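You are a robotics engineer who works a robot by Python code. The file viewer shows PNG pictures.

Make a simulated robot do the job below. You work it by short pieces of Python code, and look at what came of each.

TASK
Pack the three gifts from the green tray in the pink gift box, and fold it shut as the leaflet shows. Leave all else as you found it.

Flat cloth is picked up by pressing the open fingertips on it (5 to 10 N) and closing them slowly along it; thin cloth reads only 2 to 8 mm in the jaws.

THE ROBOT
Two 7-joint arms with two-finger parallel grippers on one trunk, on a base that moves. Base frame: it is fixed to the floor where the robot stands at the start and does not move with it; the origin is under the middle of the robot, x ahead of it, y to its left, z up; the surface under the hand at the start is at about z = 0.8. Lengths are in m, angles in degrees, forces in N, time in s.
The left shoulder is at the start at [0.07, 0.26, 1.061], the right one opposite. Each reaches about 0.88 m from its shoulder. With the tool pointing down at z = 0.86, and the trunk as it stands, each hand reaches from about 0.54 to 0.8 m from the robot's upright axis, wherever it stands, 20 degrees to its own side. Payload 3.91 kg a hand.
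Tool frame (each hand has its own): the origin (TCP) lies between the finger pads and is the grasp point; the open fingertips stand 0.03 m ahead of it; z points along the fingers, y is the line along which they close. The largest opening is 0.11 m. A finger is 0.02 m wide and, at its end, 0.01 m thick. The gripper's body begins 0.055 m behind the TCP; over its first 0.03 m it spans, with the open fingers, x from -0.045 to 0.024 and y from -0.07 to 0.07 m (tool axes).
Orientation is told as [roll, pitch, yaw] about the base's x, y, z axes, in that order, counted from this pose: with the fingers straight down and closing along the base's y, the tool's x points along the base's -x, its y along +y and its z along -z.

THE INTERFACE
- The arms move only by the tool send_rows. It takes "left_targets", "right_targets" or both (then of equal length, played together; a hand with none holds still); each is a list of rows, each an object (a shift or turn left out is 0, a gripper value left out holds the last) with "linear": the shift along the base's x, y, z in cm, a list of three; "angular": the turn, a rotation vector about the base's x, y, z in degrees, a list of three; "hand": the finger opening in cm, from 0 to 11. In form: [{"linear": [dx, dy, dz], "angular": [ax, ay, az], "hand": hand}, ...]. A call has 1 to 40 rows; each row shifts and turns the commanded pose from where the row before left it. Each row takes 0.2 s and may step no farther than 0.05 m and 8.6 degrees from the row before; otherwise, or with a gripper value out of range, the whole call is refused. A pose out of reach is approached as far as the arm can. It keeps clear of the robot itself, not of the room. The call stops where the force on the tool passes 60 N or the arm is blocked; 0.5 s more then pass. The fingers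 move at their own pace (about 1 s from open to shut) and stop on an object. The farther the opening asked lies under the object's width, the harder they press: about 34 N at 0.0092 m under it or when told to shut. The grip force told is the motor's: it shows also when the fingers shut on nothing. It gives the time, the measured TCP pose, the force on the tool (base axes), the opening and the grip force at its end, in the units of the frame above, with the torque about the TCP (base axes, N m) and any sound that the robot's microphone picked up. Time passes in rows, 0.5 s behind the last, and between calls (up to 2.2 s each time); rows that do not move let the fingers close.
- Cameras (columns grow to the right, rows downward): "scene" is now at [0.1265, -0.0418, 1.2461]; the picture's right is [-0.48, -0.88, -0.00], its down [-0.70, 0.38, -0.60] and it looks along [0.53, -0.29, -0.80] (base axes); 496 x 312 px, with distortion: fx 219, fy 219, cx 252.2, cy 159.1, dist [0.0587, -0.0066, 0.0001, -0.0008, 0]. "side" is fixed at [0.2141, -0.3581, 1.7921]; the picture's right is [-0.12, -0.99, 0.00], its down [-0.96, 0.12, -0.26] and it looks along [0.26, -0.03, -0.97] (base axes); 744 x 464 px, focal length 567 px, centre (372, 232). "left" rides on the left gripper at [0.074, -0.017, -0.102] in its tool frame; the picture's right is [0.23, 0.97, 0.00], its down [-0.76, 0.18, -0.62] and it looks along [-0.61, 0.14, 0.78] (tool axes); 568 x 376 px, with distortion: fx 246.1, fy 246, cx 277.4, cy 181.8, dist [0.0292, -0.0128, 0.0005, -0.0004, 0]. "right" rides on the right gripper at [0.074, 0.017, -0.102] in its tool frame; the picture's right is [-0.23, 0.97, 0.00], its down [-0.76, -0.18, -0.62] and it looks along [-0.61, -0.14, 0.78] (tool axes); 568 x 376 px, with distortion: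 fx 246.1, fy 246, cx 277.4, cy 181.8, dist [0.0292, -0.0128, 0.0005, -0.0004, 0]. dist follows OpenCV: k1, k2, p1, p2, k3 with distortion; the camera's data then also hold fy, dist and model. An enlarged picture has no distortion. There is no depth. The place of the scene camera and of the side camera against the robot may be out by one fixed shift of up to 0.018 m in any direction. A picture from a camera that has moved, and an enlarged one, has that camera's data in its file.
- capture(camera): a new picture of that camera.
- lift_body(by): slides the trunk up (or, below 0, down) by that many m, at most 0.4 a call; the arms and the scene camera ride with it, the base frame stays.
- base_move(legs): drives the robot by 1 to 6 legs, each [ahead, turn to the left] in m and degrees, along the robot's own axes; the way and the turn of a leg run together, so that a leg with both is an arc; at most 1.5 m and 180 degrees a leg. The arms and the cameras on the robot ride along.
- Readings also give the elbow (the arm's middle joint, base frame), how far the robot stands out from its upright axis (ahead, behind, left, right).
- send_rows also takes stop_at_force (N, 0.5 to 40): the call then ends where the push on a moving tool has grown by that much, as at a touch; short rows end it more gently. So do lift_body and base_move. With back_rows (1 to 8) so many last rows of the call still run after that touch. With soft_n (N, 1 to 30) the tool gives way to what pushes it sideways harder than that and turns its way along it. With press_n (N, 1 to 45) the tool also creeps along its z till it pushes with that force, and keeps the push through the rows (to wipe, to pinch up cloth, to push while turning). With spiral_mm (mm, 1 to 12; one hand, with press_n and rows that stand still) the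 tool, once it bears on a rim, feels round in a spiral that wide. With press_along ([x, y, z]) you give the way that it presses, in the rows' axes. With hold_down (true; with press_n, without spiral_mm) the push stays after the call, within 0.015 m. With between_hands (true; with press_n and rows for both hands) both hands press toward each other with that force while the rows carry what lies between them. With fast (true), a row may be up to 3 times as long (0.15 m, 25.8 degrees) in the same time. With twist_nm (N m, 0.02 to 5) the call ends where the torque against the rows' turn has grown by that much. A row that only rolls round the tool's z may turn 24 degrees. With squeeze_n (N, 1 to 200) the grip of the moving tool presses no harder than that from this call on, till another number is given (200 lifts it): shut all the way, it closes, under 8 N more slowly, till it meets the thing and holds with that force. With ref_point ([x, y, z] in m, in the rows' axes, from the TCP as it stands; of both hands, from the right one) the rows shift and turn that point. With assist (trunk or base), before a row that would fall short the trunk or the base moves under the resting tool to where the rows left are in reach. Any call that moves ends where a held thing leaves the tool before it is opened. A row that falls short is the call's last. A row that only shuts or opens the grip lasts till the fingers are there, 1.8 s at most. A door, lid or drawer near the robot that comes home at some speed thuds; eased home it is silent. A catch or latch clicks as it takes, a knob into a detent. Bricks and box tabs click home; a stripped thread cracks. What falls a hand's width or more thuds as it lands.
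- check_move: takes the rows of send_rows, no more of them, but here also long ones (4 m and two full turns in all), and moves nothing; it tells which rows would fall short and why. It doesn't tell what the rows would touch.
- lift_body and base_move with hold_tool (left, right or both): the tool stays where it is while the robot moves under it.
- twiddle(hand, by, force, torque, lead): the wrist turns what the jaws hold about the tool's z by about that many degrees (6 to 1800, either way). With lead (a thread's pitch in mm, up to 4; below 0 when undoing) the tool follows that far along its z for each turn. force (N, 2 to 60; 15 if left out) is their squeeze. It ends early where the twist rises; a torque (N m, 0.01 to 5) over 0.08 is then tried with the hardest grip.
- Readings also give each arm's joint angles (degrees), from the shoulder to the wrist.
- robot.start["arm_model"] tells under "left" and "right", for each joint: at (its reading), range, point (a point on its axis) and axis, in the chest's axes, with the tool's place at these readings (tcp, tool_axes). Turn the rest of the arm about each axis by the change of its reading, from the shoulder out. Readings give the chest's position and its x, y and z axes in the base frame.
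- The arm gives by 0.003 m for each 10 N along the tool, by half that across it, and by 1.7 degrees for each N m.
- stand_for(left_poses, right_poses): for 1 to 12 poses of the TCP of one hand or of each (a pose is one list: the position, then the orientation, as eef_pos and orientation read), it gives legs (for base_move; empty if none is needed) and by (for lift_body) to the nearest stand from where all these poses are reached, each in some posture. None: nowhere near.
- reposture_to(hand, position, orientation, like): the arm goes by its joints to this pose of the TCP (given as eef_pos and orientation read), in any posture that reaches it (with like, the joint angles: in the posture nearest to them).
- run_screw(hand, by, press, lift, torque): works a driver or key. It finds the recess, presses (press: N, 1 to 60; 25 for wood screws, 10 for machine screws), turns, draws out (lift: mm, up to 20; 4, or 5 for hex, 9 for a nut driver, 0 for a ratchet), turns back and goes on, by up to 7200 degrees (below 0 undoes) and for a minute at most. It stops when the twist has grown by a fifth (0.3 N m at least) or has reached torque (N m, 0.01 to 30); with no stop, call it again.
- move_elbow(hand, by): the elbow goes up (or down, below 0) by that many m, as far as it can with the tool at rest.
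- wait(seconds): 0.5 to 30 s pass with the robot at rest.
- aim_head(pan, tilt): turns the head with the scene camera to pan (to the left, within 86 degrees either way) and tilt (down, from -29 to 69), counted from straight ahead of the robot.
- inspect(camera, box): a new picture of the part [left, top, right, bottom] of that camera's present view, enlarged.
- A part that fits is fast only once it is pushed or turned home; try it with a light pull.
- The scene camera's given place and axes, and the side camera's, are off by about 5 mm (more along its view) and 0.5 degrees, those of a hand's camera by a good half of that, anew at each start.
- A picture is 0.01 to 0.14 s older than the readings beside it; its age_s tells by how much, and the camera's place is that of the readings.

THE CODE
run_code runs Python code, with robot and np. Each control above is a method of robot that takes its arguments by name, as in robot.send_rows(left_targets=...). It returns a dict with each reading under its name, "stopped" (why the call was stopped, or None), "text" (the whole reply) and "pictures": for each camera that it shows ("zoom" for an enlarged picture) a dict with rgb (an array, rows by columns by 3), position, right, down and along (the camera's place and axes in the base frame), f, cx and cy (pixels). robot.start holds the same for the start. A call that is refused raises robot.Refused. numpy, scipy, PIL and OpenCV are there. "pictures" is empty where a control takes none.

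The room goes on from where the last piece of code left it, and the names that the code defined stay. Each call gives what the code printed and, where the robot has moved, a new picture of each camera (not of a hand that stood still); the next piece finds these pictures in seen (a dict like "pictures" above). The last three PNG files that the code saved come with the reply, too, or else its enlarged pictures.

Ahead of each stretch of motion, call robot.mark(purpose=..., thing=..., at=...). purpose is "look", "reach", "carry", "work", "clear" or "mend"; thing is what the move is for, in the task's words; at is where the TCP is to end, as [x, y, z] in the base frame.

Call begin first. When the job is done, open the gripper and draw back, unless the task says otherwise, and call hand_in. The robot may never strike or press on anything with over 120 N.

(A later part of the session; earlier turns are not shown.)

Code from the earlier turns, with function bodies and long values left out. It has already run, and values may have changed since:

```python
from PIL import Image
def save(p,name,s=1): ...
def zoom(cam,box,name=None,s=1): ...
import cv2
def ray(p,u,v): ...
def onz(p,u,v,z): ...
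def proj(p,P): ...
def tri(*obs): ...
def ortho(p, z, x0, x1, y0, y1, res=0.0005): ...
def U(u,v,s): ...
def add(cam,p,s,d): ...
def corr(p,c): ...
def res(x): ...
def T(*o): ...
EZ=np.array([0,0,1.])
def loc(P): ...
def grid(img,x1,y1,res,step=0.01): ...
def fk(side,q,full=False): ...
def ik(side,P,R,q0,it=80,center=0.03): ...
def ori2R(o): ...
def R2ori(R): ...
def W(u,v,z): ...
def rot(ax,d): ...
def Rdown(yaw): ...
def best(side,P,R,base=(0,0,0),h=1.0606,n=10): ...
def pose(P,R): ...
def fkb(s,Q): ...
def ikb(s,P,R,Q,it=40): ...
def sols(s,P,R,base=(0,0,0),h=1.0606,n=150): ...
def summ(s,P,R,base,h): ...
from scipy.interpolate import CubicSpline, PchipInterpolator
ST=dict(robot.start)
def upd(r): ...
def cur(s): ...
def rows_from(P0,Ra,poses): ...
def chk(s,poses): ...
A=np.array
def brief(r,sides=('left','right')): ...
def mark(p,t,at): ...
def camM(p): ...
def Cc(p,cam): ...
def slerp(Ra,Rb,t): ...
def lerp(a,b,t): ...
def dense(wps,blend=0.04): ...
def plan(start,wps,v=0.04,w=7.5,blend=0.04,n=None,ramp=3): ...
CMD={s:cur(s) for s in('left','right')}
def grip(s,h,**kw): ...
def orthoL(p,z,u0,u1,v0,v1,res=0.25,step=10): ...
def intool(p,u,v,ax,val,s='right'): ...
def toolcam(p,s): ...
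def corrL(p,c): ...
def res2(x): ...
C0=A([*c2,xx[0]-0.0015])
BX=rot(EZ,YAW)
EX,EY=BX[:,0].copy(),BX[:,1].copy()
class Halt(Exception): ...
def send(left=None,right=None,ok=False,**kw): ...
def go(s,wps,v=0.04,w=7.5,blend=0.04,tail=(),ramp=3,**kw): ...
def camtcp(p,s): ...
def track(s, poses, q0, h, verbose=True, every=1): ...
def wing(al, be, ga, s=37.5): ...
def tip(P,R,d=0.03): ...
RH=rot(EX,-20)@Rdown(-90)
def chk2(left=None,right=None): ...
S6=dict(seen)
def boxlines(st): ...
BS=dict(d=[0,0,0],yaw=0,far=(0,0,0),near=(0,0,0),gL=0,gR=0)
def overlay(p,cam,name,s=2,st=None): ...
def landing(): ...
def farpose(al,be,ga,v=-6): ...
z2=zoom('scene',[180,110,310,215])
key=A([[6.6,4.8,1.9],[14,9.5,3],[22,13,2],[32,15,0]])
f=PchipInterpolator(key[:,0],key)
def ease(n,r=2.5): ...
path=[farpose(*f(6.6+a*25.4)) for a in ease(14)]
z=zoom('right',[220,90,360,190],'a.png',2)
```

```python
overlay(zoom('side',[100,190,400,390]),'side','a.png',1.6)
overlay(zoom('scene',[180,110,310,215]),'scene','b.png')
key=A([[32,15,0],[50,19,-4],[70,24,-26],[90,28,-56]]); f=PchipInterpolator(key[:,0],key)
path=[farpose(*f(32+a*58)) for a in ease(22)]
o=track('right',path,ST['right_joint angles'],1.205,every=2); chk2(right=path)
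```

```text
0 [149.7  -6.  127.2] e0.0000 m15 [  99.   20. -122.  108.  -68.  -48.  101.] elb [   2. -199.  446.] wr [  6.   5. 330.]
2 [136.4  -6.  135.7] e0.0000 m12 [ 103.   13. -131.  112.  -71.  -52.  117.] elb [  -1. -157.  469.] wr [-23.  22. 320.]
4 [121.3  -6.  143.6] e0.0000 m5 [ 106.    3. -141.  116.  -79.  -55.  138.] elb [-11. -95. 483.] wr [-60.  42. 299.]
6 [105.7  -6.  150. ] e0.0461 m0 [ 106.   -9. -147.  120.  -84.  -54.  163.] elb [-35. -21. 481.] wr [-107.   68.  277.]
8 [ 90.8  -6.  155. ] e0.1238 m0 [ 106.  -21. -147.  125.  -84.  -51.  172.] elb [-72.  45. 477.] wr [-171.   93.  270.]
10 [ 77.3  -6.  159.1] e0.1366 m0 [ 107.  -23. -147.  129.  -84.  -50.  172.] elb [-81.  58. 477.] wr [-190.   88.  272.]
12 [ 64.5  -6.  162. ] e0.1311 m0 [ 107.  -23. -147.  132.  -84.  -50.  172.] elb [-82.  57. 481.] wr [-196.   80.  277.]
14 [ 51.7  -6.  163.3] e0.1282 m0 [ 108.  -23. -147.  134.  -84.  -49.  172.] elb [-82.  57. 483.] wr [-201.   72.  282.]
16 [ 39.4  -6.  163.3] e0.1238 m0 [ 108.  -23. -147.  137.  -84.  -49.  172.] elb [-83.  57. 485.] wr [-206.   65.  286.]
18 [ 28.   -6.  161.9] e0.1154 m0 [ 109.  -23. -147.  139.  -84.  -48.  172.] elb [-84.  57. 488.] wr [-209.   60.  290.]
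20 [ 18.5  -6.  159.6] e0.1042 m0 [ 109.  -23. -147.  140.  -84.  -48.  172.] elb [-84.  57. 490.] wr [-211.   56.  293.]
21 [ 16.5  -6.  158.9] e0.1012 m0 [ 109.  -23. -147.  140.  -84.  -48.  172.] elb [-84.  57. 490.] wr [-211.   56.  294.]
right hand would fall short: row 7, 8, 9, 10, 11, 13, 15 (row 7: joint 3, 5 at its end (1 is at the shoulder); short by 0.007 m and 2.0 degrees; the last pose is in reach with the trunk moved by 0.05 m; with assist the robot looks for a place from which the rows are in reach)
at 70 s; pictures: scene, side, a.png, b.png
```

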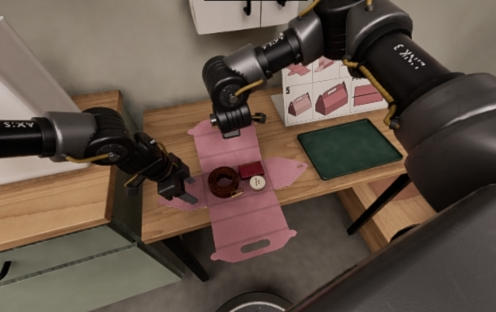

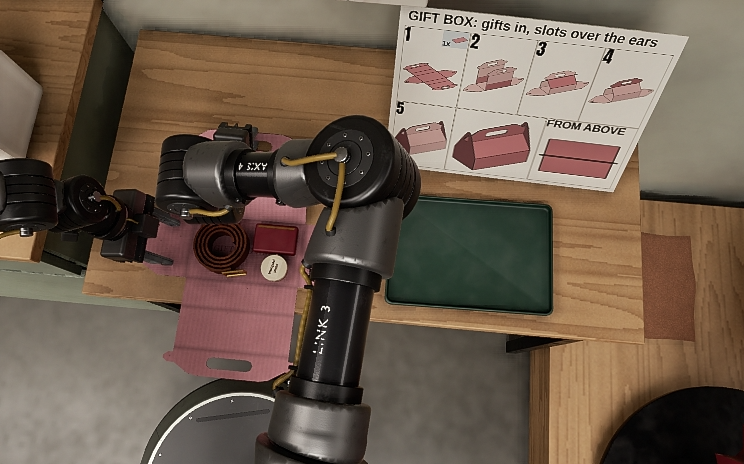

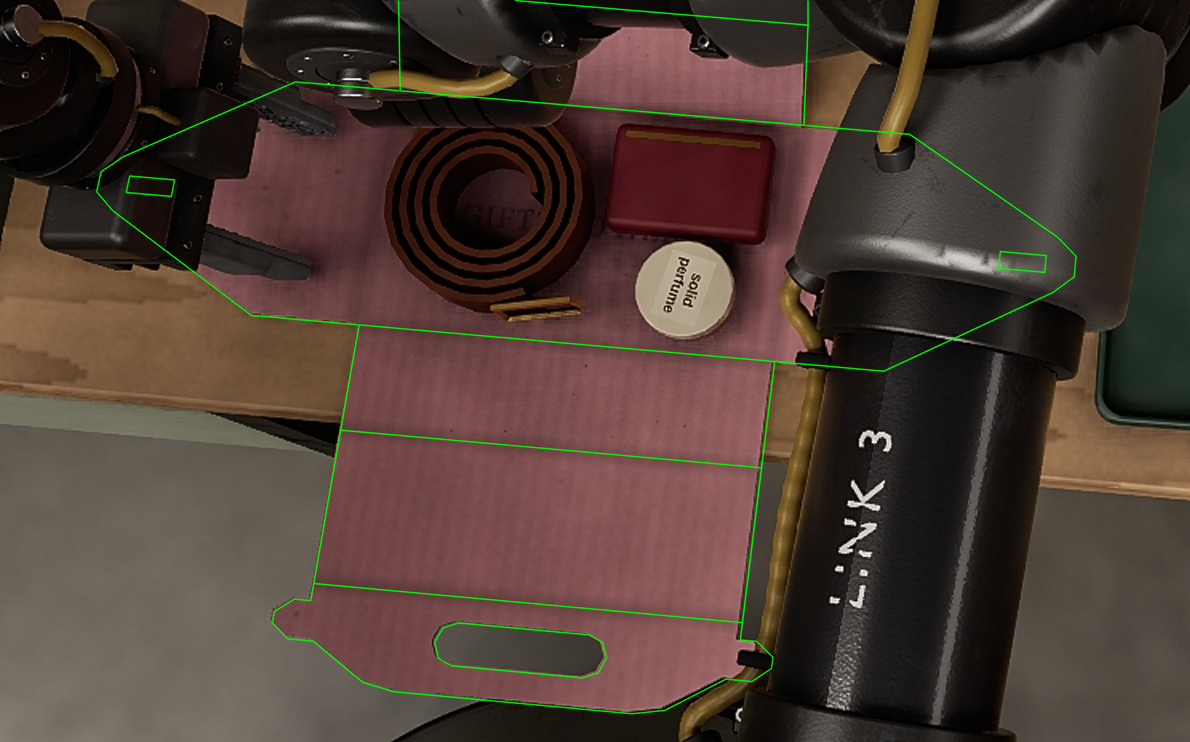

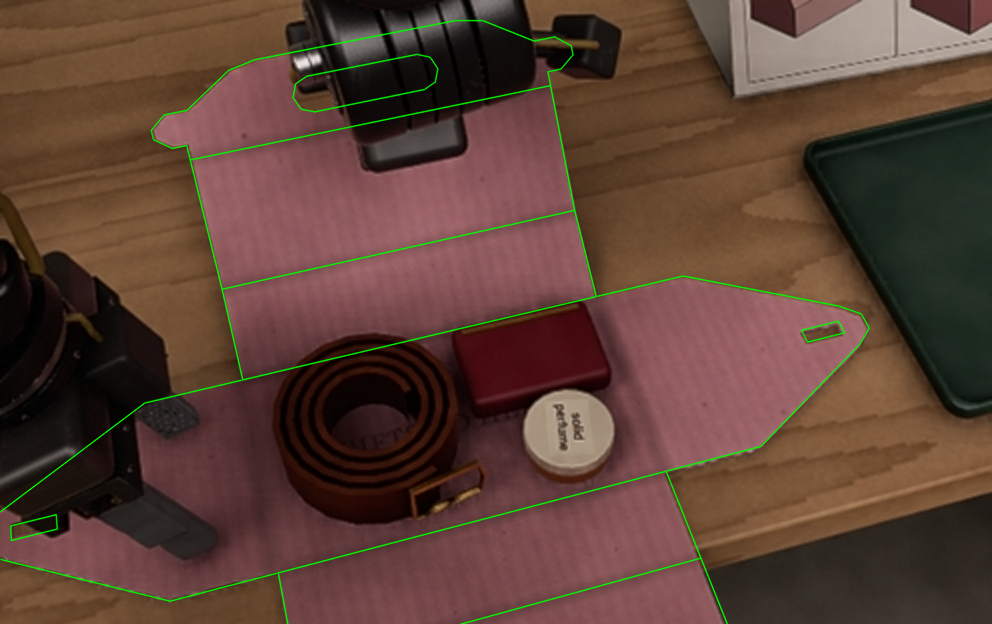

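```python
r=brief(robot.send_rows(left_targets=[{},{},{}],press_n=5,press_along=[0,0,-1],hold_down=True),['left'])
key=A([[32,15,0],[45,18,-11],[65,22,-35]]); f=PchipInterpolator(key[:,0],key)
path=[farpose(*f(32+a*33)) for a in ease(14)]
if chk2(right=path):
    mark('work','fold up the far wall of the gift box',path[-1][0])
    send(right=path+[path[-1]]*5)
    z=zoom('right',[220,90,360,190],'a.png',2); print(loc(camtcp(z,'right')[0]),loc(path[-1][0]))
    BS['far']=(65,22,-35); overlay(zoom('scene',[160,100,320,230]),'scene','b.png')
```

```text
t 71.2 stopped: None | chest z 1.2049 {}
  left [ 0.5024 -0.0311  0.8333] loc [  1.  141.6  31.7] z [ 0.    -0.344 -0.939] y [1. 0. 0.] w 0.0601 grip 0.0 
     F(uvz) [ 0.8 -0.9  4.5] M [-0.01  0.01  0.  ] q [94.5, 1.3, -126.2, 87.2, -34.4, 11.1, 77.5]
  >> left_mean force: [0.17, -0.54, 3.86]
  >> left_still pressing with: 5
  >> right_mean force: [-0.32, 0.67, -1.6]
  >> left joints allow a turn about the tool's z of: [260.0, -110.0]
every row is in reach
t 73.2 stopped: stopped in row 8 (right hand): the held thing left the tool; the commanded pose is now the measured one | chest z 1.2052 {}
  right [ 0.5848 -0.2003  0.9506] loc [116.7  -6.7 149. ] z [ 0.793  0.002 -0.609] y [-0.609  0.003 -0.793] w 0.0001 grip 26.7 
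     F(uvz) [-0.3 -0.3  0.6] M [-0.04 -0.01 -0.02] q [104.5, 12.7, -129.1, 117.2, -77.8, -50.2, 123.6]
  >> left_still pressing with: 5
  >> right joints allow a turn about the tool's z of: [50.0, -300.0]
  >> stopped in row 8 (right hand): the held thing left the tool; the commanded pose is now the measured one
  err right [ 34.   -0.7 -14. ] [ 0.2 -0.5 -0. ]
Traceback (most recent call last):
  File "code43", line 7, in <module>
    send(right=path+[path[-1]]*5)
    ~~~~^^^^^^^^^^^^^^^^^^^^^^^^^
  File "code26", line 19, in send
    if r['stopped'] and not ok: raise Halt(r['stopped'])
                                ^^^^^^^^^^^^^^^^^^^^^^^^
Halt: stopped in row 8 (right hand): the held thing left the tool; the commanded pose is now the measured one
at 73 s; pictures: scene, right, side
```

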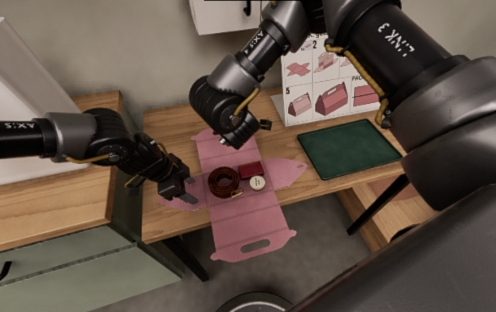

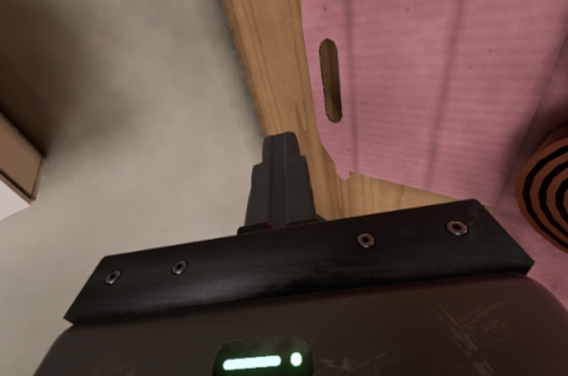

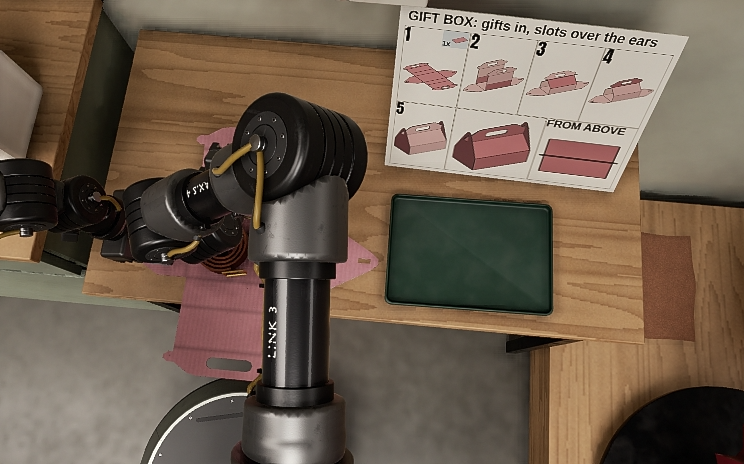

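```python
BS['far']=(8,0,0)
z1=zoom('right',[240,0,560,220]); overlay(z1,'right','a.png')
z2=zoom('scene',[180,110,310,215]); overlay(z2,'scene','b.png')
z3=zoom('left',[310,100,568,300]); overlay(z3,'left','c.png')
```

```text
at 73 s; pictures: a.png, b.png, c.png
```

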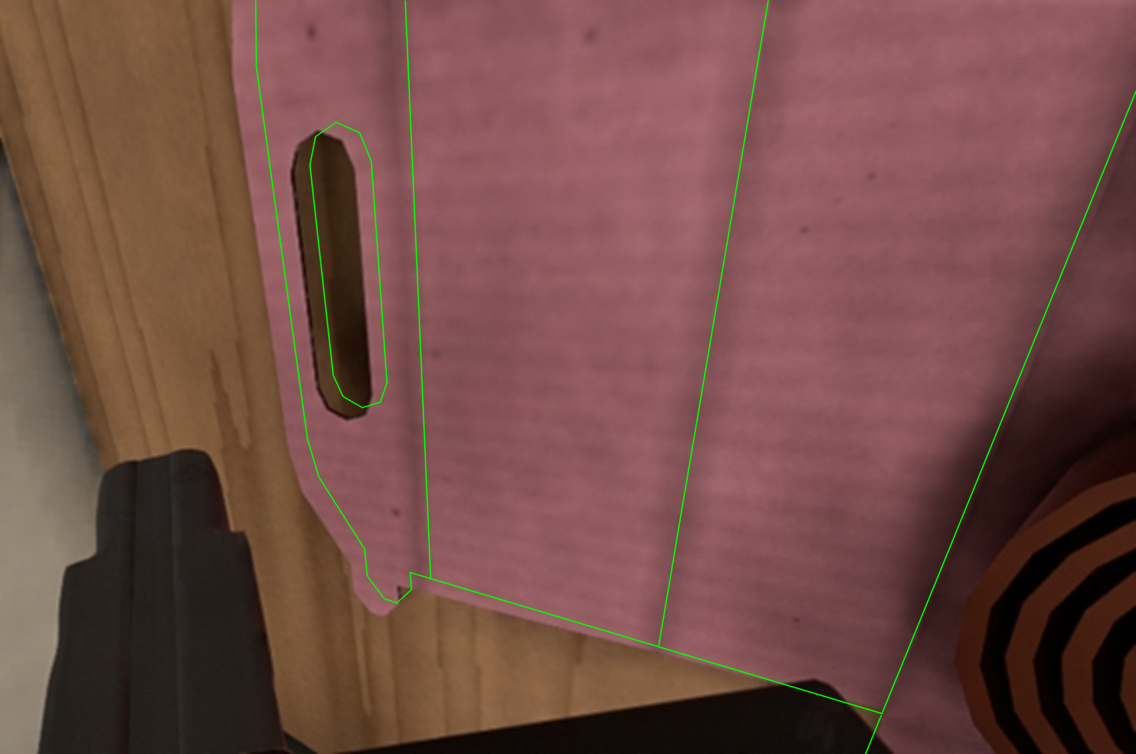

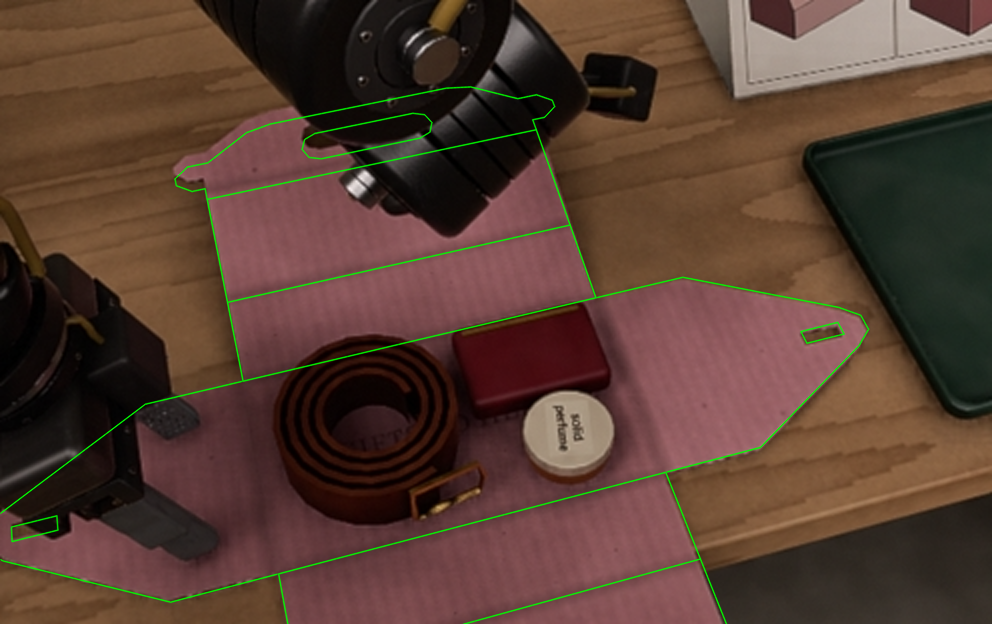

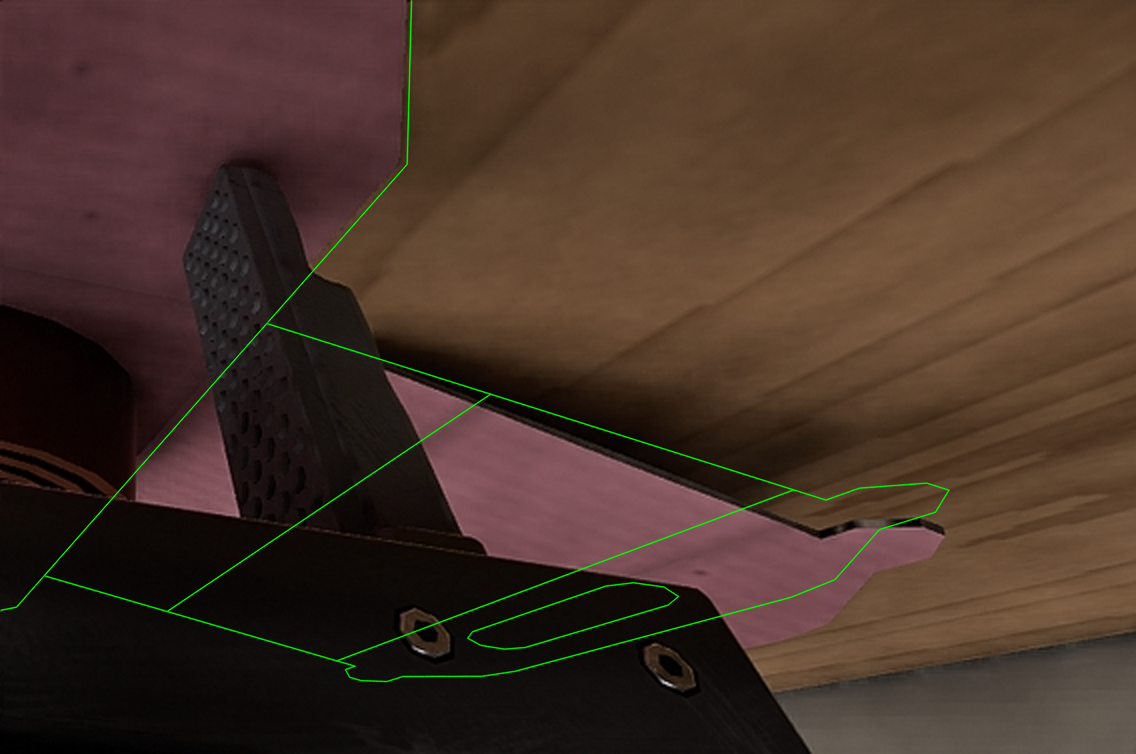

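```python
for k,o in dict(earroot=[('right',z1,2,399,586),('scene',z2,2,204,181),('left',z3,2,821,538)],eartop=[('right',z1,2,351,564),('scene',z2,2,206,153),('left',z3,2,873,573)],hole=[('right',z1,2,349,419),('scene',z2,2,302,139)],top=[('right',z1,2,289,453),('scene',z2,2,266,112)]).items():
    P,e=T(*o); print(k,loc(P),np.round(e,4))
BS['far']=(10.5,1,0); overlay(z3,'left','c.png'); overlay(z1,'right','a.png')
```

```text
earroot [182.   97.8  27.7] [0.0002 0.0002 0.0005]
eartop [199.   93.3  31.7] [0.0002 0.0008 0.0009]
hole [195.4  38.2  30.7] [0.0007 0.0007]
top [220.6  55.   33.8] [0.0004 0.0004]
at 73 s; pictures: c.png, a.png
```

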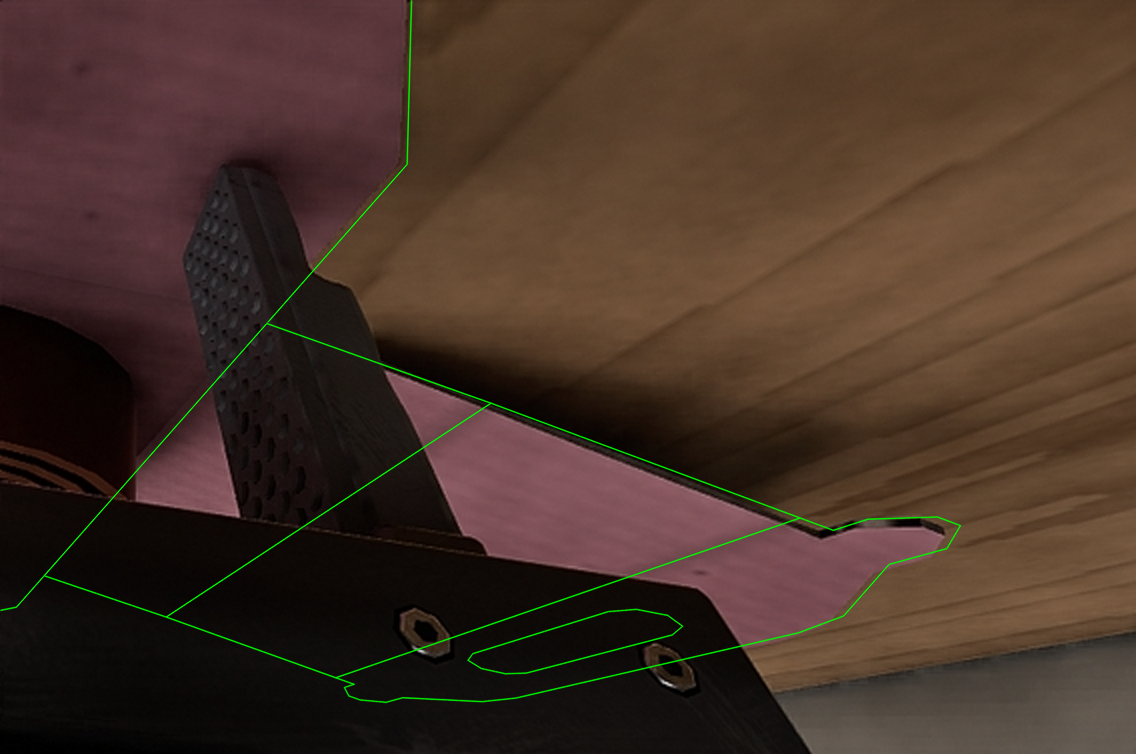

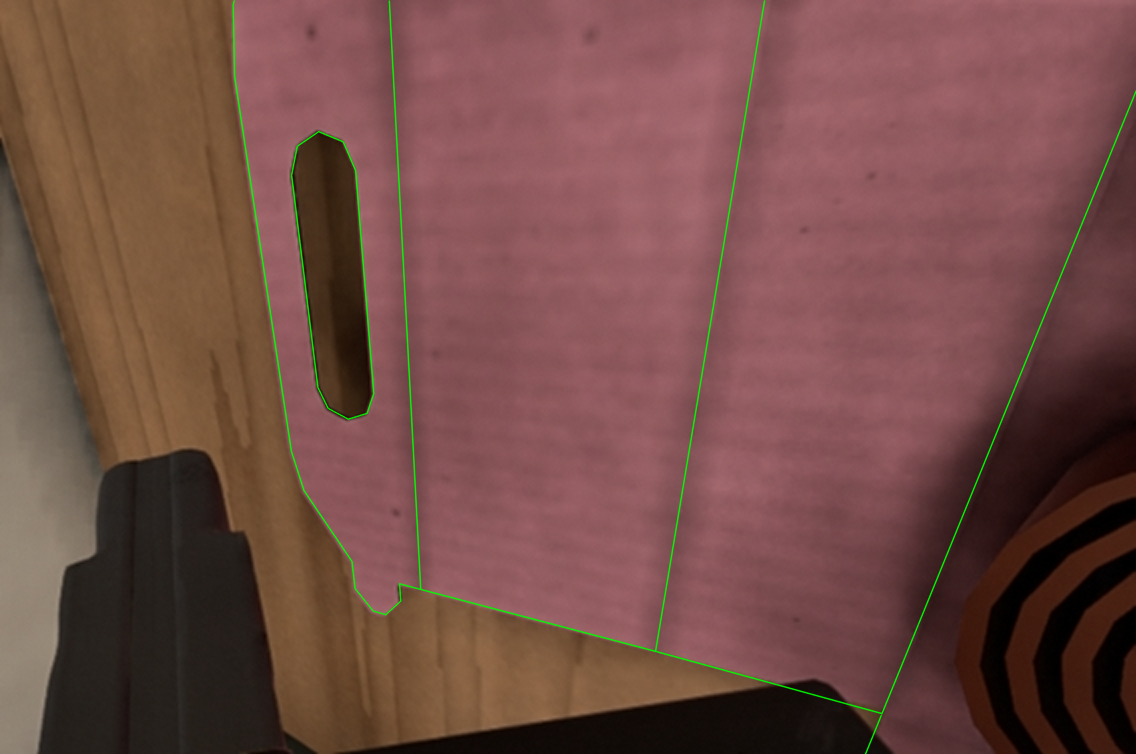

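```python
def handboxes(s,w):
    cy=17 if s=='right' else -17; h=w*5
    B={'f+':((-10,10),(h,h+11.5),(2,30)),'f-':((-10,10),(-h-11.5,-h),(2,30)),'F+':((-10,10),(h,h+16),(-55,2)),'F-':((-10,10),(-h-16,-h),(-55,2)),
       'body':((-45,24),(-72,72),(-85,-55)),'body2':((-62,32),(-68,68),(-135,-85)),'cam':((56,100),(cy-22,cy+26),(-135,-88)),'wrist':((-50,50),(-50,50),(-245,-135))}
    return B
def boxpts(b,n=5):
    g=[np.linspace(a,c,n) for a,c in b]; X=np.stack(np.meshgrid(*g),-1).reshape(-1,3); return X
def drawhand(im,q,s,P,R,w,sc):
    for b in handboxes(s,w).values():
        X=boxpts(b,2); uv=(proj(q,P+X@R.T/1000)+0.5)*sc-0.5
        for i in range(8):
            for j in range(i):
                if (X[i]!=X[j]).sum()==1: cv2.line(im,tuple(np.int32(uv[i])),tuple(np.int32(uv[j])),(0,255,255),1,cv2.LINE_AA)
z=zoom('scene',[60,60,330,230]); im=cv2.resize(z['rgb'],None,fx=2.4,fy=2.4,interpolation=cv2.INTER_CUBIC)
im=np.uint8(255*(im/255.)**0.65)
for s in('left','right'): drawhand(im,Cc(z,'scene'),s,*cur(s),ST[s+'_gripper_width']*100,2.4)
Image.fromarray(im).save('a.png')
im=cv2.resize(S6['side']['rgb'],None,fx=3,fy=3,interpolation=cv2.INTER_CUBIC); im=np.uint8(255*(im/255.)**0.65)
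drawhand(im,Cc(S6['side'],'side'),'left',*camtcp(S6['left'],'left'),6,3); drawhand(im,Cc(S6['side'],'side'),'right',*camtcp(S6['right'],'right'),2,3)
Image.fromarray(im[:900,:1100]).save('b.png')
```

```text
at 73 s; pictures: a.png, b.png
```

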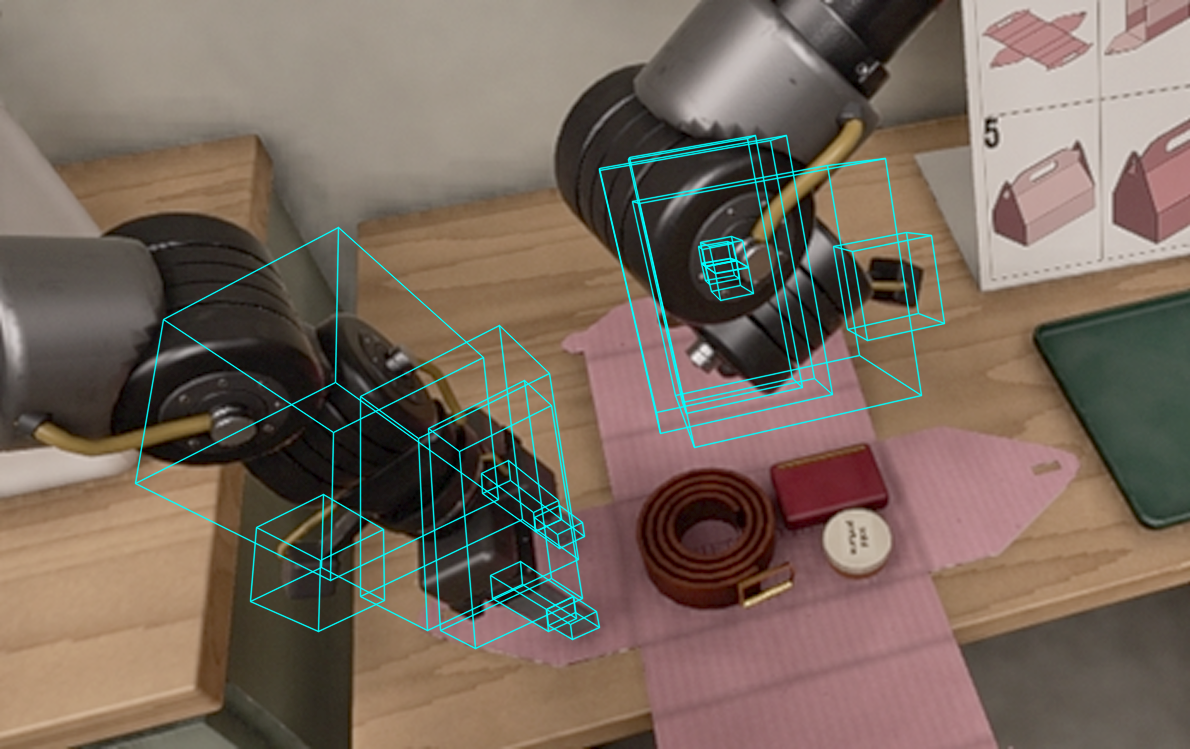

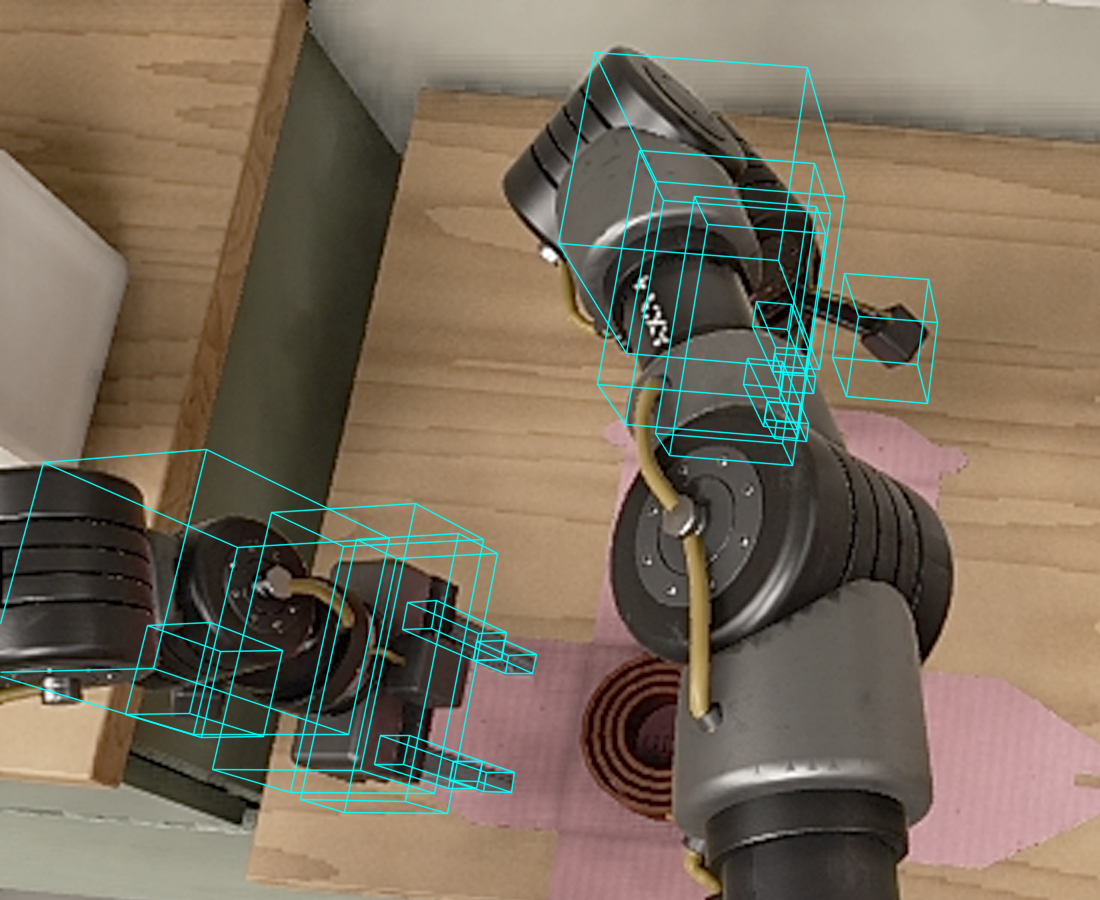

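```python
def handboxes(s,w):
    cy=17 if s=='right' else -17; h=w*5
    return {'f+':((-10,10),(h,h+11.5),(2,30)),'f-':((-10,10),(-h-11.5,-h),(2,30)),'F+':((-10,10),(h,h+16),(-55,2)),'F-':((-10,10),(-h-16,-h),(-55,2)),
       'body':((-24,24),(-max(64,h+18),max(64,h+18)),(-85,-55)),'body2':((-26,26),(-66,66),(-115,-85)),'cover':((-46,-24),(-22,22),(-110,-55)),'cam':((58,95),(cy-18,cy+18),(-128,-90))}
def dbox(X,lo,hi):
    d=np.maximum(A(lo)-X,X-A(hi)); return np.linalg.norm(np.maximum(d,0),axis=1)+np.minimum(d.max(1),0)
def dleaf(X):
    # sheet from (187,-233,0) leaning back to (330,.,258); everything behind it counts as solid
    n=A([-258,0,143.]);n/=np.linalg.norm(n); t=A([143,0,258.]);t/=np.linalg.norm(t)
    Y=X-A([187,-233,0]); Y=Y-np.outer(Y[:,1],[0.045,0,0]); Z=np.c_[Y@n,Y[:,1],Y@t]
    return dbox(Z,(-200,-425,0),(0,0,296))
OBS={'table':lambda X:dbox(X,(-99,-700,-30),(430,280,-1)),'cab':lambda X:dbox(X,(-62,326,-800),(430,1200,90)),'white':lambda X:dbox(X,(95,366,90),(235,700,380)),'tray':lambda X:dbox(X,(-80,-545,0),(125,-247,11)),'leaf':dleaf,'wall':lambda X:400-X[:,0]}
def locs(P): return (np.atleast_2d(P)-C0)@BX*1000
def spheres(s,P,R,w,pts=None):
    X=[];r=[];nm=[]
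    for k,b in handboxes(s,w).items():
        Y=locs(P+boxpts(b)@R.T/1000); X.append(Y); r+=[0]*len(Y); nm+=[k]*len(Y)
    X.append(locs([P-R[:,2]*0.135,P-R[:,2]*0.19])); r+=[45,56]; nm+=['flange','j6']
    if pts is not None:
        Y=locs(np.linspace(pts[4],pts[3],6)); X.append(Y); r+=[66,52,50,50,55,72]; nm+=['j5']+['fore']*4+['elbow']
    return np.vstack(X),A(r),nm
def clear(s,poses,tr=None,w0=None,thr=25):
    w=w0 if w0 is not None else ST[s+'_gripper_width']*100; best={}
    for i,p in enumerate(poses):
        if len(p)>2 and p[2] is not None: w=p[2]
        X,r,nm=spheres(s,p[0],p[1],w,tr[i][3] if tr else None)
        for k,fn in OBS.items():
            d=fn(X)-r
            for n_ in set(nm):
                dd=d[[a==n_ for a in nm]].min()
                if dd<best.get((k,n_),(thr,))[0]: best[(k,n_)]=(round(float(dd),1),i)
    print(s,'close:',best)
def at(P,R,ref): return (P-R@A(ref,float)/1000,R)
RflatR=BX@np.c_[[-1,0,0],[0,0,1],[0,1,0]]      # right hand flat at the far wing
RflatL=BX@np.c_[[1,0,0],[0,0,1],[0,-1,0]]      # left hand flat at the near wing
print(np.linalg.det(RflatR),np.linalg.det(RflatL))
def RR(ph,th,pitch=0): return rot(EY,-ph)@rot(EZ,th)@rot(EX,-pitch)@RflatR
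def RL(ph,th): return rot(EY,ph)@rot(EZ,th)@RflatL
print(np.round(RR(90,90)-Rdown(90),3).any(),np.round(RL(90,90)-Rdown(-90),3).any())
FT=(0,-55,30)
for h in(1.205,1.14):
  print(h)
  for nm,s,p in(('R under',"right",at(W(188,-85,15),RR(12,-22,22),FT)),('R under30',"right",at(W(188,-85,15),RR(12,-32,22),FT)),('R 30','right',at(W(160,-60,92),RR(45,-10,8),FT)),('R 55','right',at(W(95,-35,122),RR(66,25,0),FT)),('R end','right',at(W(0,-8,100),RR(90,50,0),(0,0,30))),
     ('L0','left',at(W(-198,70,0),RL(0,15),(0,0,30))),('L45','left',at(W(-160,70,95),RL(50,15),(0,0,30))),('Lend','left',at(W(-12,70,122),RL(90,15),(0,0,30)))):
    Q,m,pts=sols(s,*p,(0,0,0),h,400); a=Q[:,2]<-40
    print(nm,(round(m[a][0]),np.round(Q[a][0])) if a.any() else None)
    if a.any(): clear(s,[p+(11 if s=='right' else 3,)],[(0,0,0,pts[a][0]+[0,0,h])],thr=40)
```

```text
0.9999999999999998 0.9999999999999998
False False
1.205
R under (47, array([ 33.,  50., -41.,  84., -30.,  17., 125.]))
right close: {('table', 'body'): (19.5, 0), ('table', 'f-'): (3.3, 0), ('table', 'body2'): (34.5, 0), ('table', 'F-'): (7.3, 0)}
R under30 (41, array([ 28.,  51., -41.,  92., -18.,   7., 131.]))
right close: {('table', 'body'): (17.2, 0), ('table', 'f-'): (3.3, 0), ('table', 'body2'): (31.4, 0), ('table', 'F-'): (6.5, 0)}
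R 30 (56, array([ 28.,  52., -40.,  88., -22.,  39.,  94.]))
right close: {}
R 55 (46, array([ 65.,  60., -77.,  98., -37.,  39.,  75.]))
right close: {}
R end (25, array([ 64.,  55., -69., 119., -58.,  -0.,  70.]))
right close: {}
L0 (40, array([  0.,  22., -40., 104., -43.,  12., -78.]))
left close: {('table', 'cam'): (38.3, 0)}
L45 (23, array([ 17.,  23., -41., 121., -54.,  -6.,  -1.]))
left close: {}
Lend (46, array([ 68.,  23., -92.,  92., -18.,  25.,  58.]))
left close: {}
1.14
R under (39, array([ 37.,  54., -41.,  92., -32.,  13., 133.]))
right close: {('table', 'body'): (19.5, 0), ('table', 'f-'): (3.3, 0), ('table', 'body2'): (34.5, 0), ('table', 'F-'): (7.3, 0)}
R under30 (33, array([ 33.,  56., -42.,  99., -20.,   3., 139.]))
right close: {('table', 'body'): (17.2, 0), ('table', 'f-'): (3.3, 0), ('table', 'body2'): (31.4, 0), ('table', 'F-'): (6.5, 0)}
R 30 (48, array([ 66.,  64., -99.,  96.,  21.,  34., 120.]))
right close: {}
R 55 (41, array([ 69.,  62., -71., 103., -42.,  39.,  81.]))
right close: {}
R end (21, array([ 74.,  56., -68., 123., -63.,   5.,  79.]))
right close: {}
L0 (27, array([  3.,  25., -41., 117., -40.,   5., -67.]))
left close: {('table', 'cam'): (38.3, 0)}
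L45 (14, array([ 25.,  23., -40., 130., -56.,  -9.,  14.]))
left close: {}
Lend (47, array([ 66.,  24., -77.,  97., -32.,  21.,  60.]))
left close: {}
at 73 s; pictures: none, as the robot has not moved
```

```python
from scipy.optimize import minimize
Ls=A([50,70.6,44.3])
def chain(q):
    x,z,th=q[:3]; e=A([np.cos(th),np.sin(th)]); c=A([x,z])*100
    aF=th+np.cumsum(q[3:6]); aN=np.pi+th-np.cumsum(q[6:9])
    F=np.vstack([c+58*e,c+58*e+np.cumsum(Ls[:,None]*np.c_[np.cos(aF),np.sin(aF)],0)])
    N=np.vstack([c-58*e,c-58*e+np.cumsum(Ls[:,None]*np.c_[np.cos(aN),np.sin(aN)],0)])
    return c,F,N,aF,aN
def sim(steps,hyp,k=220,mu=0.45,Wt=1.8,q0=None,verbose=True):
    q=np.zeros(9) if q0 is None else q0; q[3]=np.radians(11); rest=np.zeros(6); rest[0]=np.radians(14); Nf=Wt+.3
    for j,(pl,phl,pr) in enumerate(steps):
        xp=q[0]
        def E(q,ret=False):
            c,F,N,aF,aN=chain(q); e=0.5*k*np.sum((q[3:]-rest)**2)+Wt*(c[1]+15*np.cos(q[2]))
            for Cn in(F,N): e+=A([.053,.075,.035])@(Cn[1:,1]+Cn[:-1,1])/2
            pen=np.minimum(0,[F[0,1],N[0,1],F[1,1],N[0,1]+0.84*(N[1,1]-N[0,1])]); e+=0.5*5*pen@pen
            g=N[2]+20*A([np.cos(aN[2]),np.sin(aN[2])])-pl; e+=0.5*5*g@g+0.5*2e4*(np.pi-aN[2]-np.radians(phl))**2
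            s=(pr-F[2])@[np.cos(aF[2]),np.sin(aF[2])]; a=aF[2] if s>0 else aF[1]
            d=max(0,(pr-F[2])@[-np.sin(a),np.cos(a)]); e+=0.5*3*d*d+mu*Nf*np.sqrt((100*(q[0]-xp))**2+1e-3)
            return (-5*pen.sum(),-5*g,3*d,s,F,N) if ret else e
        for it in range(3):
            q=minimize(E,q,method='BFGS').x; Nf=0.5*Nf+0.5*E(q,True)[0]; a=q[3:]
            if hyp==1: y=np.radians(32); rest=np.clip(rest,a-y,a+y)
            else: t=np.sign(a)*0.35*np.maximum(0,np.abs(a)-np.radians(6)); rest=np.where(np.abs(t)>np.abs(rest),t,rest)
        n,fl,fr,s,F,N=E(q,True)
        if verbose and (j%2 or j==len(steps)-1): print(j,'base',np.round(q[:2]*100,1),round(np.degrees(q[2]),1),'F',np.round(np.degrees(q[3:6])),'N',np.round(np.degrees(q[6:])),'n%.1f'%n,'fl',np.round(fl,1),'fr%.1f s%.0f'%(fr,s),'topF',np.round(F[3]),'topN',np.round(N[3]),'tip',np.round(pr))
    return q
keyN=A([[0,0,0,0],[1,12,8,2],[2,32,19,3],[3,55,22,2],[4,75,23,-8],[5,92,28,-30]])
keyF=A([[0,11,0,0],[1,22,7,1],[2,40,18,3],[3,55,21,3],[4,66,22,2],[5,82,24,2]])
fN=PchipInterpolator(keyN[:,0],keyN[:,1:]); fF=PchipInterpolator(keyF[:,0],keyF[:,1:])
steps=[]
for t in np.linspace(0,5,21)[1:]:
    u,z,ph=wing(*fN(t),20); u2,z2,_=wing(*fF(t),np.interp(t,[0,3,5],[18,10,3])); steps.append((A([-u,z-.75]),ph,A([u2,z2])))
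for hyp in(1,2): print('H',hyp); sim(steps,hyp)
```

```text
H 1
1 base [-0.  -0.2] -0.0 F [17.  2.  1.] N [5. 4. 1.] n1.7 fl [-0.1  0.2] fr0.2 s17 topF [215.  52.] topN [-221.   23.] tip [189.  43.]
3 base [-0.  -0.1] -0.0 F [23.  6.  1.] N [12.  8.  2.] n1.4 fl [0.  0.4] fr0.3 s16 topF [204.  76.] topN [-214.   51.] tip [179.  61.]
5 base [-0.  -0.1] -0.0 F [32. 12.  2.] N [21. 14.  3.] n1.1 fl [0.3 0.6] fr0.6 s14 topF [183. 106.] topN [-197.   86.] tip [162.  85.]
7 base [-0.1 -0.1] -0.1 F [40. 18.  3.] N [31. 20.  3.] n0.8 fl [0.5 0.9] fr0.8 s13 topF [155. 131.] topN [-171.  117.] tip [140. 104.]
9 base [-0.1 -0.1] -0.0 F [47. 21.  3.] N [44. 21.  3.] n1.3 fl [0.8 0.5] fr1.0 s13 topF [132. 144.] topN [-142.  139.] tip [122. 114.]
11 base [-0.1 -0.2] 0.0 F [55. 21.  3.] N [56. 21.  2.] n1.8 fl [1.  0.2] fr1.0 s11 topF [112. 153.] topN [-111.  153.] tip [106. 120.]
13 base [-0.1 -0.2] 0.0 F [61. 21.  2.] N [67. 21. -1.] n2.3 fl [ 1.2 -0.3] fr1.0 s9 topF [ 97. 157.] topN [-84. 160.] tip [ 93. 122.]
15 base [-0.1 -0.3] 0.1 F [67. 21.  2.] N [77. 19. -6.] n3.2 fl [ 1.3 -1.1] fr1.0 s7 topF [ 82. 161.] topN [-61. 163.] tip [ 81. 123.]
17 base [-0.1 -0.5] 0.2 F [74. 20.  1.] N [ 87.  19. -14.] n4.7 fl [ 1.1 -2.5] fr1.0 s5 topF [ 60. 162.] topN [-40. 161.] tip [ 64. 124.]
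19 base [-0.1 -0.7] 0.4 F [84. 20.  1.] N [ 97.  19. -26.] n6.9 fl [ 0.4 -4.5] fr1.0 s3 topF [ 34. 161.] topN [-21. 156.] tip [ 45. 121.]
H 2
1 base [-0.  -0.2] -0.0 F [17.  2.  1.] N [5. 4. 1.] n1.7 fl [-0.1  0.2] fr0.2 s17 topF [215.  52.] topN [-221.   23.] tip [189.  43.]
3 base [-0.  -0.1] -0.0 F [23.  6.  1.] N [12.  8.  2.] n1.5 fl [0.1 0.3] fr0.3 s16 topF [204.  76.] topN [-214.   51.] tip [179.  61.]
5 base [-0.  -0.1] -0.0 F [30. 14.  2.] N [21. 14.  3.] n1.3 fl [0.3 0.4] fr0.5 s15 topF [183. 106.] topN [-197.   86.] tip [162.  85.]
7 base [-0.1 -0.1] -0.0 F [38. 21.  3.] N [32. 19.  3.] n1.1 fl [0.3 0.7] fr0.8 s14 topF [154. 130.] topN [-171.  117.] tip [140. 104.]
9 base [-0.6 -0.1] -0.1 F [43. 27.  3.] N [42. 23.  2.] n0.9 fl [0.5 1. ] fr0.9 s14 topF [131. 143.] topN [-142.  139.] tip [122. 114.]
11 base [-0.6  0.3] -0.5 F [48. 32.  4.] N [52. 27. -0.] n1.0 fl [0.9 1. ] fr1.1 s14 topF [110. 150.] topN [-111.  153.] tip [106. 120.]
13 base [-0.6  0.6] -0.8 F [52. 35.  4.] N [60. 29. -4.] n1.3 fl [1.4 0.8] fr1.2 s13 topF [ 94. 153.] topN [-85. 160.] tip [ 93. 122.]
15 base [-0.5  0.7] -1.0 F [55. 39.  4.] N [ 70.  31. -11.] n1.6 fl [1.9 0.7] fr1.2 s13 topF [ 77. 155.] topN [-61. 162.] tip [ 81. 123.]
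17 base [ 8.8 -0. ] -0.4 F [62. 45.  5.] N [ 75.  31. -15.] n1.9 fl [2.1 0.8] fr1.4 s14 topF [ 53. 152.] topN [-40. 161.] tip [ 64. 124.]
19 base [ 8.9 -0.4] -0.1 F [67. 51.  7.] N [ 83.  36. -28.] n3.6 fl [ 2.5 -0.6] fr1.5 s16 topF [ 29. 144.] topN [-21. 156.] tip [ 45. 121.]
at 73 s; pictures: none, as the robot has not moved
```

```python
OBS['blank']=lambda X:np.minimum.reduce([dbox(X,(-224,-116,-3),(0,116,3)),dbox(X,(100,-116,0),(222,116,35)),dbox(X,(-58,-99,0),(100,99,33)),dbox(X,(-58,-237,0),(58,237,2))])
CMD['right']=cur('right'); CMD['left']=(W(1.3,142.5,30.3),RH)
TP=(0,0,30)
Ru=RR(12,-22,22); Rpre=at(W(188,-85,16)-0.06*BX@A([np.sin(np.radians(22)),np.cos(np.radians(22)),-0.1]),Ru,FT)
wr=[(W(125,-90,160),slerp(CMD['right'][1],Ru,0.55),11),(Rpre[0]+BX@A([-8,-15,35])/1000,slerp(CMD['right'][1],Ru,0.95),11),Rpre+(11,)]
Rn=RL(0,15); Lg=at(W(-198.5,69,0.3),Rn,TP); Lpre=(Lg[0]-Rn[:,2]*0.068,Rn)
wl=[(W(-10,155,85),slerp(RH,Rn,0.06),3),(W(-190,190,85),slerp(RH,Rn,0.7),3),(Lpre[0]+[0,0,0.02],slerp(RH,Rn,0.97),3),Lpre+(3,)]
n=max(len(plan(CMD['left'],wl)),len(plan(CMD['right'],wr)))
pl=plan(CMD['left'],wl,n=n); pr=plan(CMD['right'],wr,n=n); print(n)
h=ST['chest position'][2]
tl=track('left',pl,ST['left_joint angles'],h,every=4); clear('left',pl,tl)
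tr=track('right',pr,ST['right_joint angles'],h,every=4); clear('right',pr,tr)
chk2(pl,pr)
```

```text
22
0 [ -0.3 144.3  38.2] e0.0000 m24 [  93.    3. -122.   88.  -38.    9.   75.] elb [-110.  411.  409.] wr [-15. 234. 289.]
4 [-41.2 161.   84.6] e0.0000 m25 [  97.   15. -121.  110.  -30.   -8.   68.] elb [-134.  483.  434.] wr [-76. 289. 316.]
8 [-100.8  172.6   85. ] e0.0000 m18 [  88.   28. -122.  126.  -14.  -27.   37.] elb [-177.  560.  374.] wr [-154.  354.  266.]
12 [-160.   183.9   84.5] e0.0000 m11 [  71.   42. -122.  133.    9.  -25.   -8.] elb [-258.  621.  290.] wr [-241.  409.  192.]
16 [-203.1  179.3   59.1] e0.0000 m17 [  56.   45. -122.  127.   23.   -4.  -40.] elb [-313.  628.  228.] wr [-297.  423.  115.]
20 [-223.9  163.7    8.6] e0.0000 m25 [  46.   40. -122.  110.   28.   19.  -54.] elb [-324.  597.  177.] wr [-308.  413.   33.]
21 [-223.9  163.7    0.3] e0.0000 m25 [  45.   39. -122.  108.   29.   21.  -54.] elb [-324.  593.  172.] wr [-308.  413.   23.]
left close: {('table', 'f+'): (7.8, 0), ('table', 'f-'): (7.3, 0), ('blank', 'f+'): (4.8, 0), ('blank', 'f-'): (4.3, 0)}
0 [117.   -9.  149.3] e0.0000 m12 [ 107.   12. -133.  118.  -72.  -49.  123.] elb [  -6. -152.  495.] wr [-41.  19. 339.]
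4 [119.6 -35.7 152.9] e0.0000 m25 [ 105.   32. -122.  119.  -57.  -41.  112.] elb [ -18. -281.  476.] wr [ -3. -72. 372.]
8 [123.  -67.2 155.8] e0.0000 m26 [ 105.   48. -121.  116.  -38.  -24.  110.] elb [ -59. -376.  459.] wr [  19. -173.  373.]
12 [ 128.1 -100.5  150.5] e0.0000 m25 [ 101.   60. -121.  111.  -22.   -5.  117.] elb [-102. -435.  428.] wr [  27. -261.  339.]
16 [ 136.  -136.7  132. ] e0.0000 m25 [  91.   66. -121.  102.   -4.   13.  131.] elb [-131. -463.  391.] wr [  23. -332.  273.]
20 [ 147.7 -151.6   92.3] e0.0000 m22 [  72.   65. -114.   90.   16.   23.  149.] elb [-134. -458.  334.] wr [  15. -360.  182.]
21 [ 149.9 -147.3   82.3] e0.0000 m22 [  67.   64. -108.   89.   16.   24.  150.] elb [-136. -454.  318.] wr [  16. -356.  169.]
right close: {('table', 'f-'): (10.3, 21), ('table', 'F-'): (14.3, 21), ('blank', 'f-'): (20.9, 21)}
every row is in reach
at 73 s; pictures: scene, side
```

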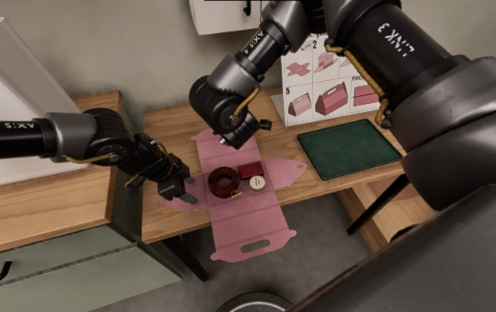

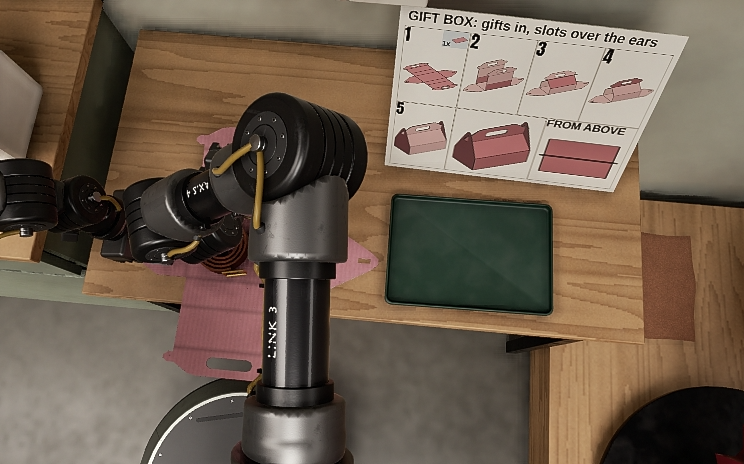

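```python
mark('reach','the two handles of the gift box',Rpre[0])
send(left=pl,right=pr)
BS['far']=(10.7,0.8,0)
overlay(robot.capture(camera='right')['pictures']['right'],'right','a.png'); overlay(robot.capture(camera='left')['pictures']['left'],'left','b.png')
```

```text
t 77.9 stopped: None | chest z 1.2059 {}
  left [0.2859 0.0356 0.8022] loc [-224.7  161.9    0.6] z [ 0.26  -0.965  0.003] y [-0.003  0.003  1.   ] w 0.03 grip 0.1 
     F(uvz) [ 0.3 -0.4  0.1] M [0.01 0.   0.03] q [44.8, 38.6, -122.0, 107.7, 29.6, 21.4, -54.3]
  right [ 0.5877 -0.3435  0.8854] loc [ 149.4 -146.2   83.8] z [ 0.411  0.862 -0.297] y [-0.055  0.348  0.936] w 0.1097 grip 0.1 
     F(uvz) [ 0.2 -0.5 -0.1] M [ 0.03  0.01 -0.02] q [63.9, 64.0, -102.9, 88.8, 12.4, 24.2, 148.1]
  >> left joints allow a turn about the tool's z of: [120.0, -230.0]
  >> right joints allow a turn about the tool's z of: [30.0, -330.0]
  err left [-0.8 -1.8  0.3] [-0.2 -0.1  0.1]
  err right [-0.6  1.1  1.5] [-0.1  0.2  0.4]
at 78 s; pictures: scene, right, left, side, a.png, b.png
```

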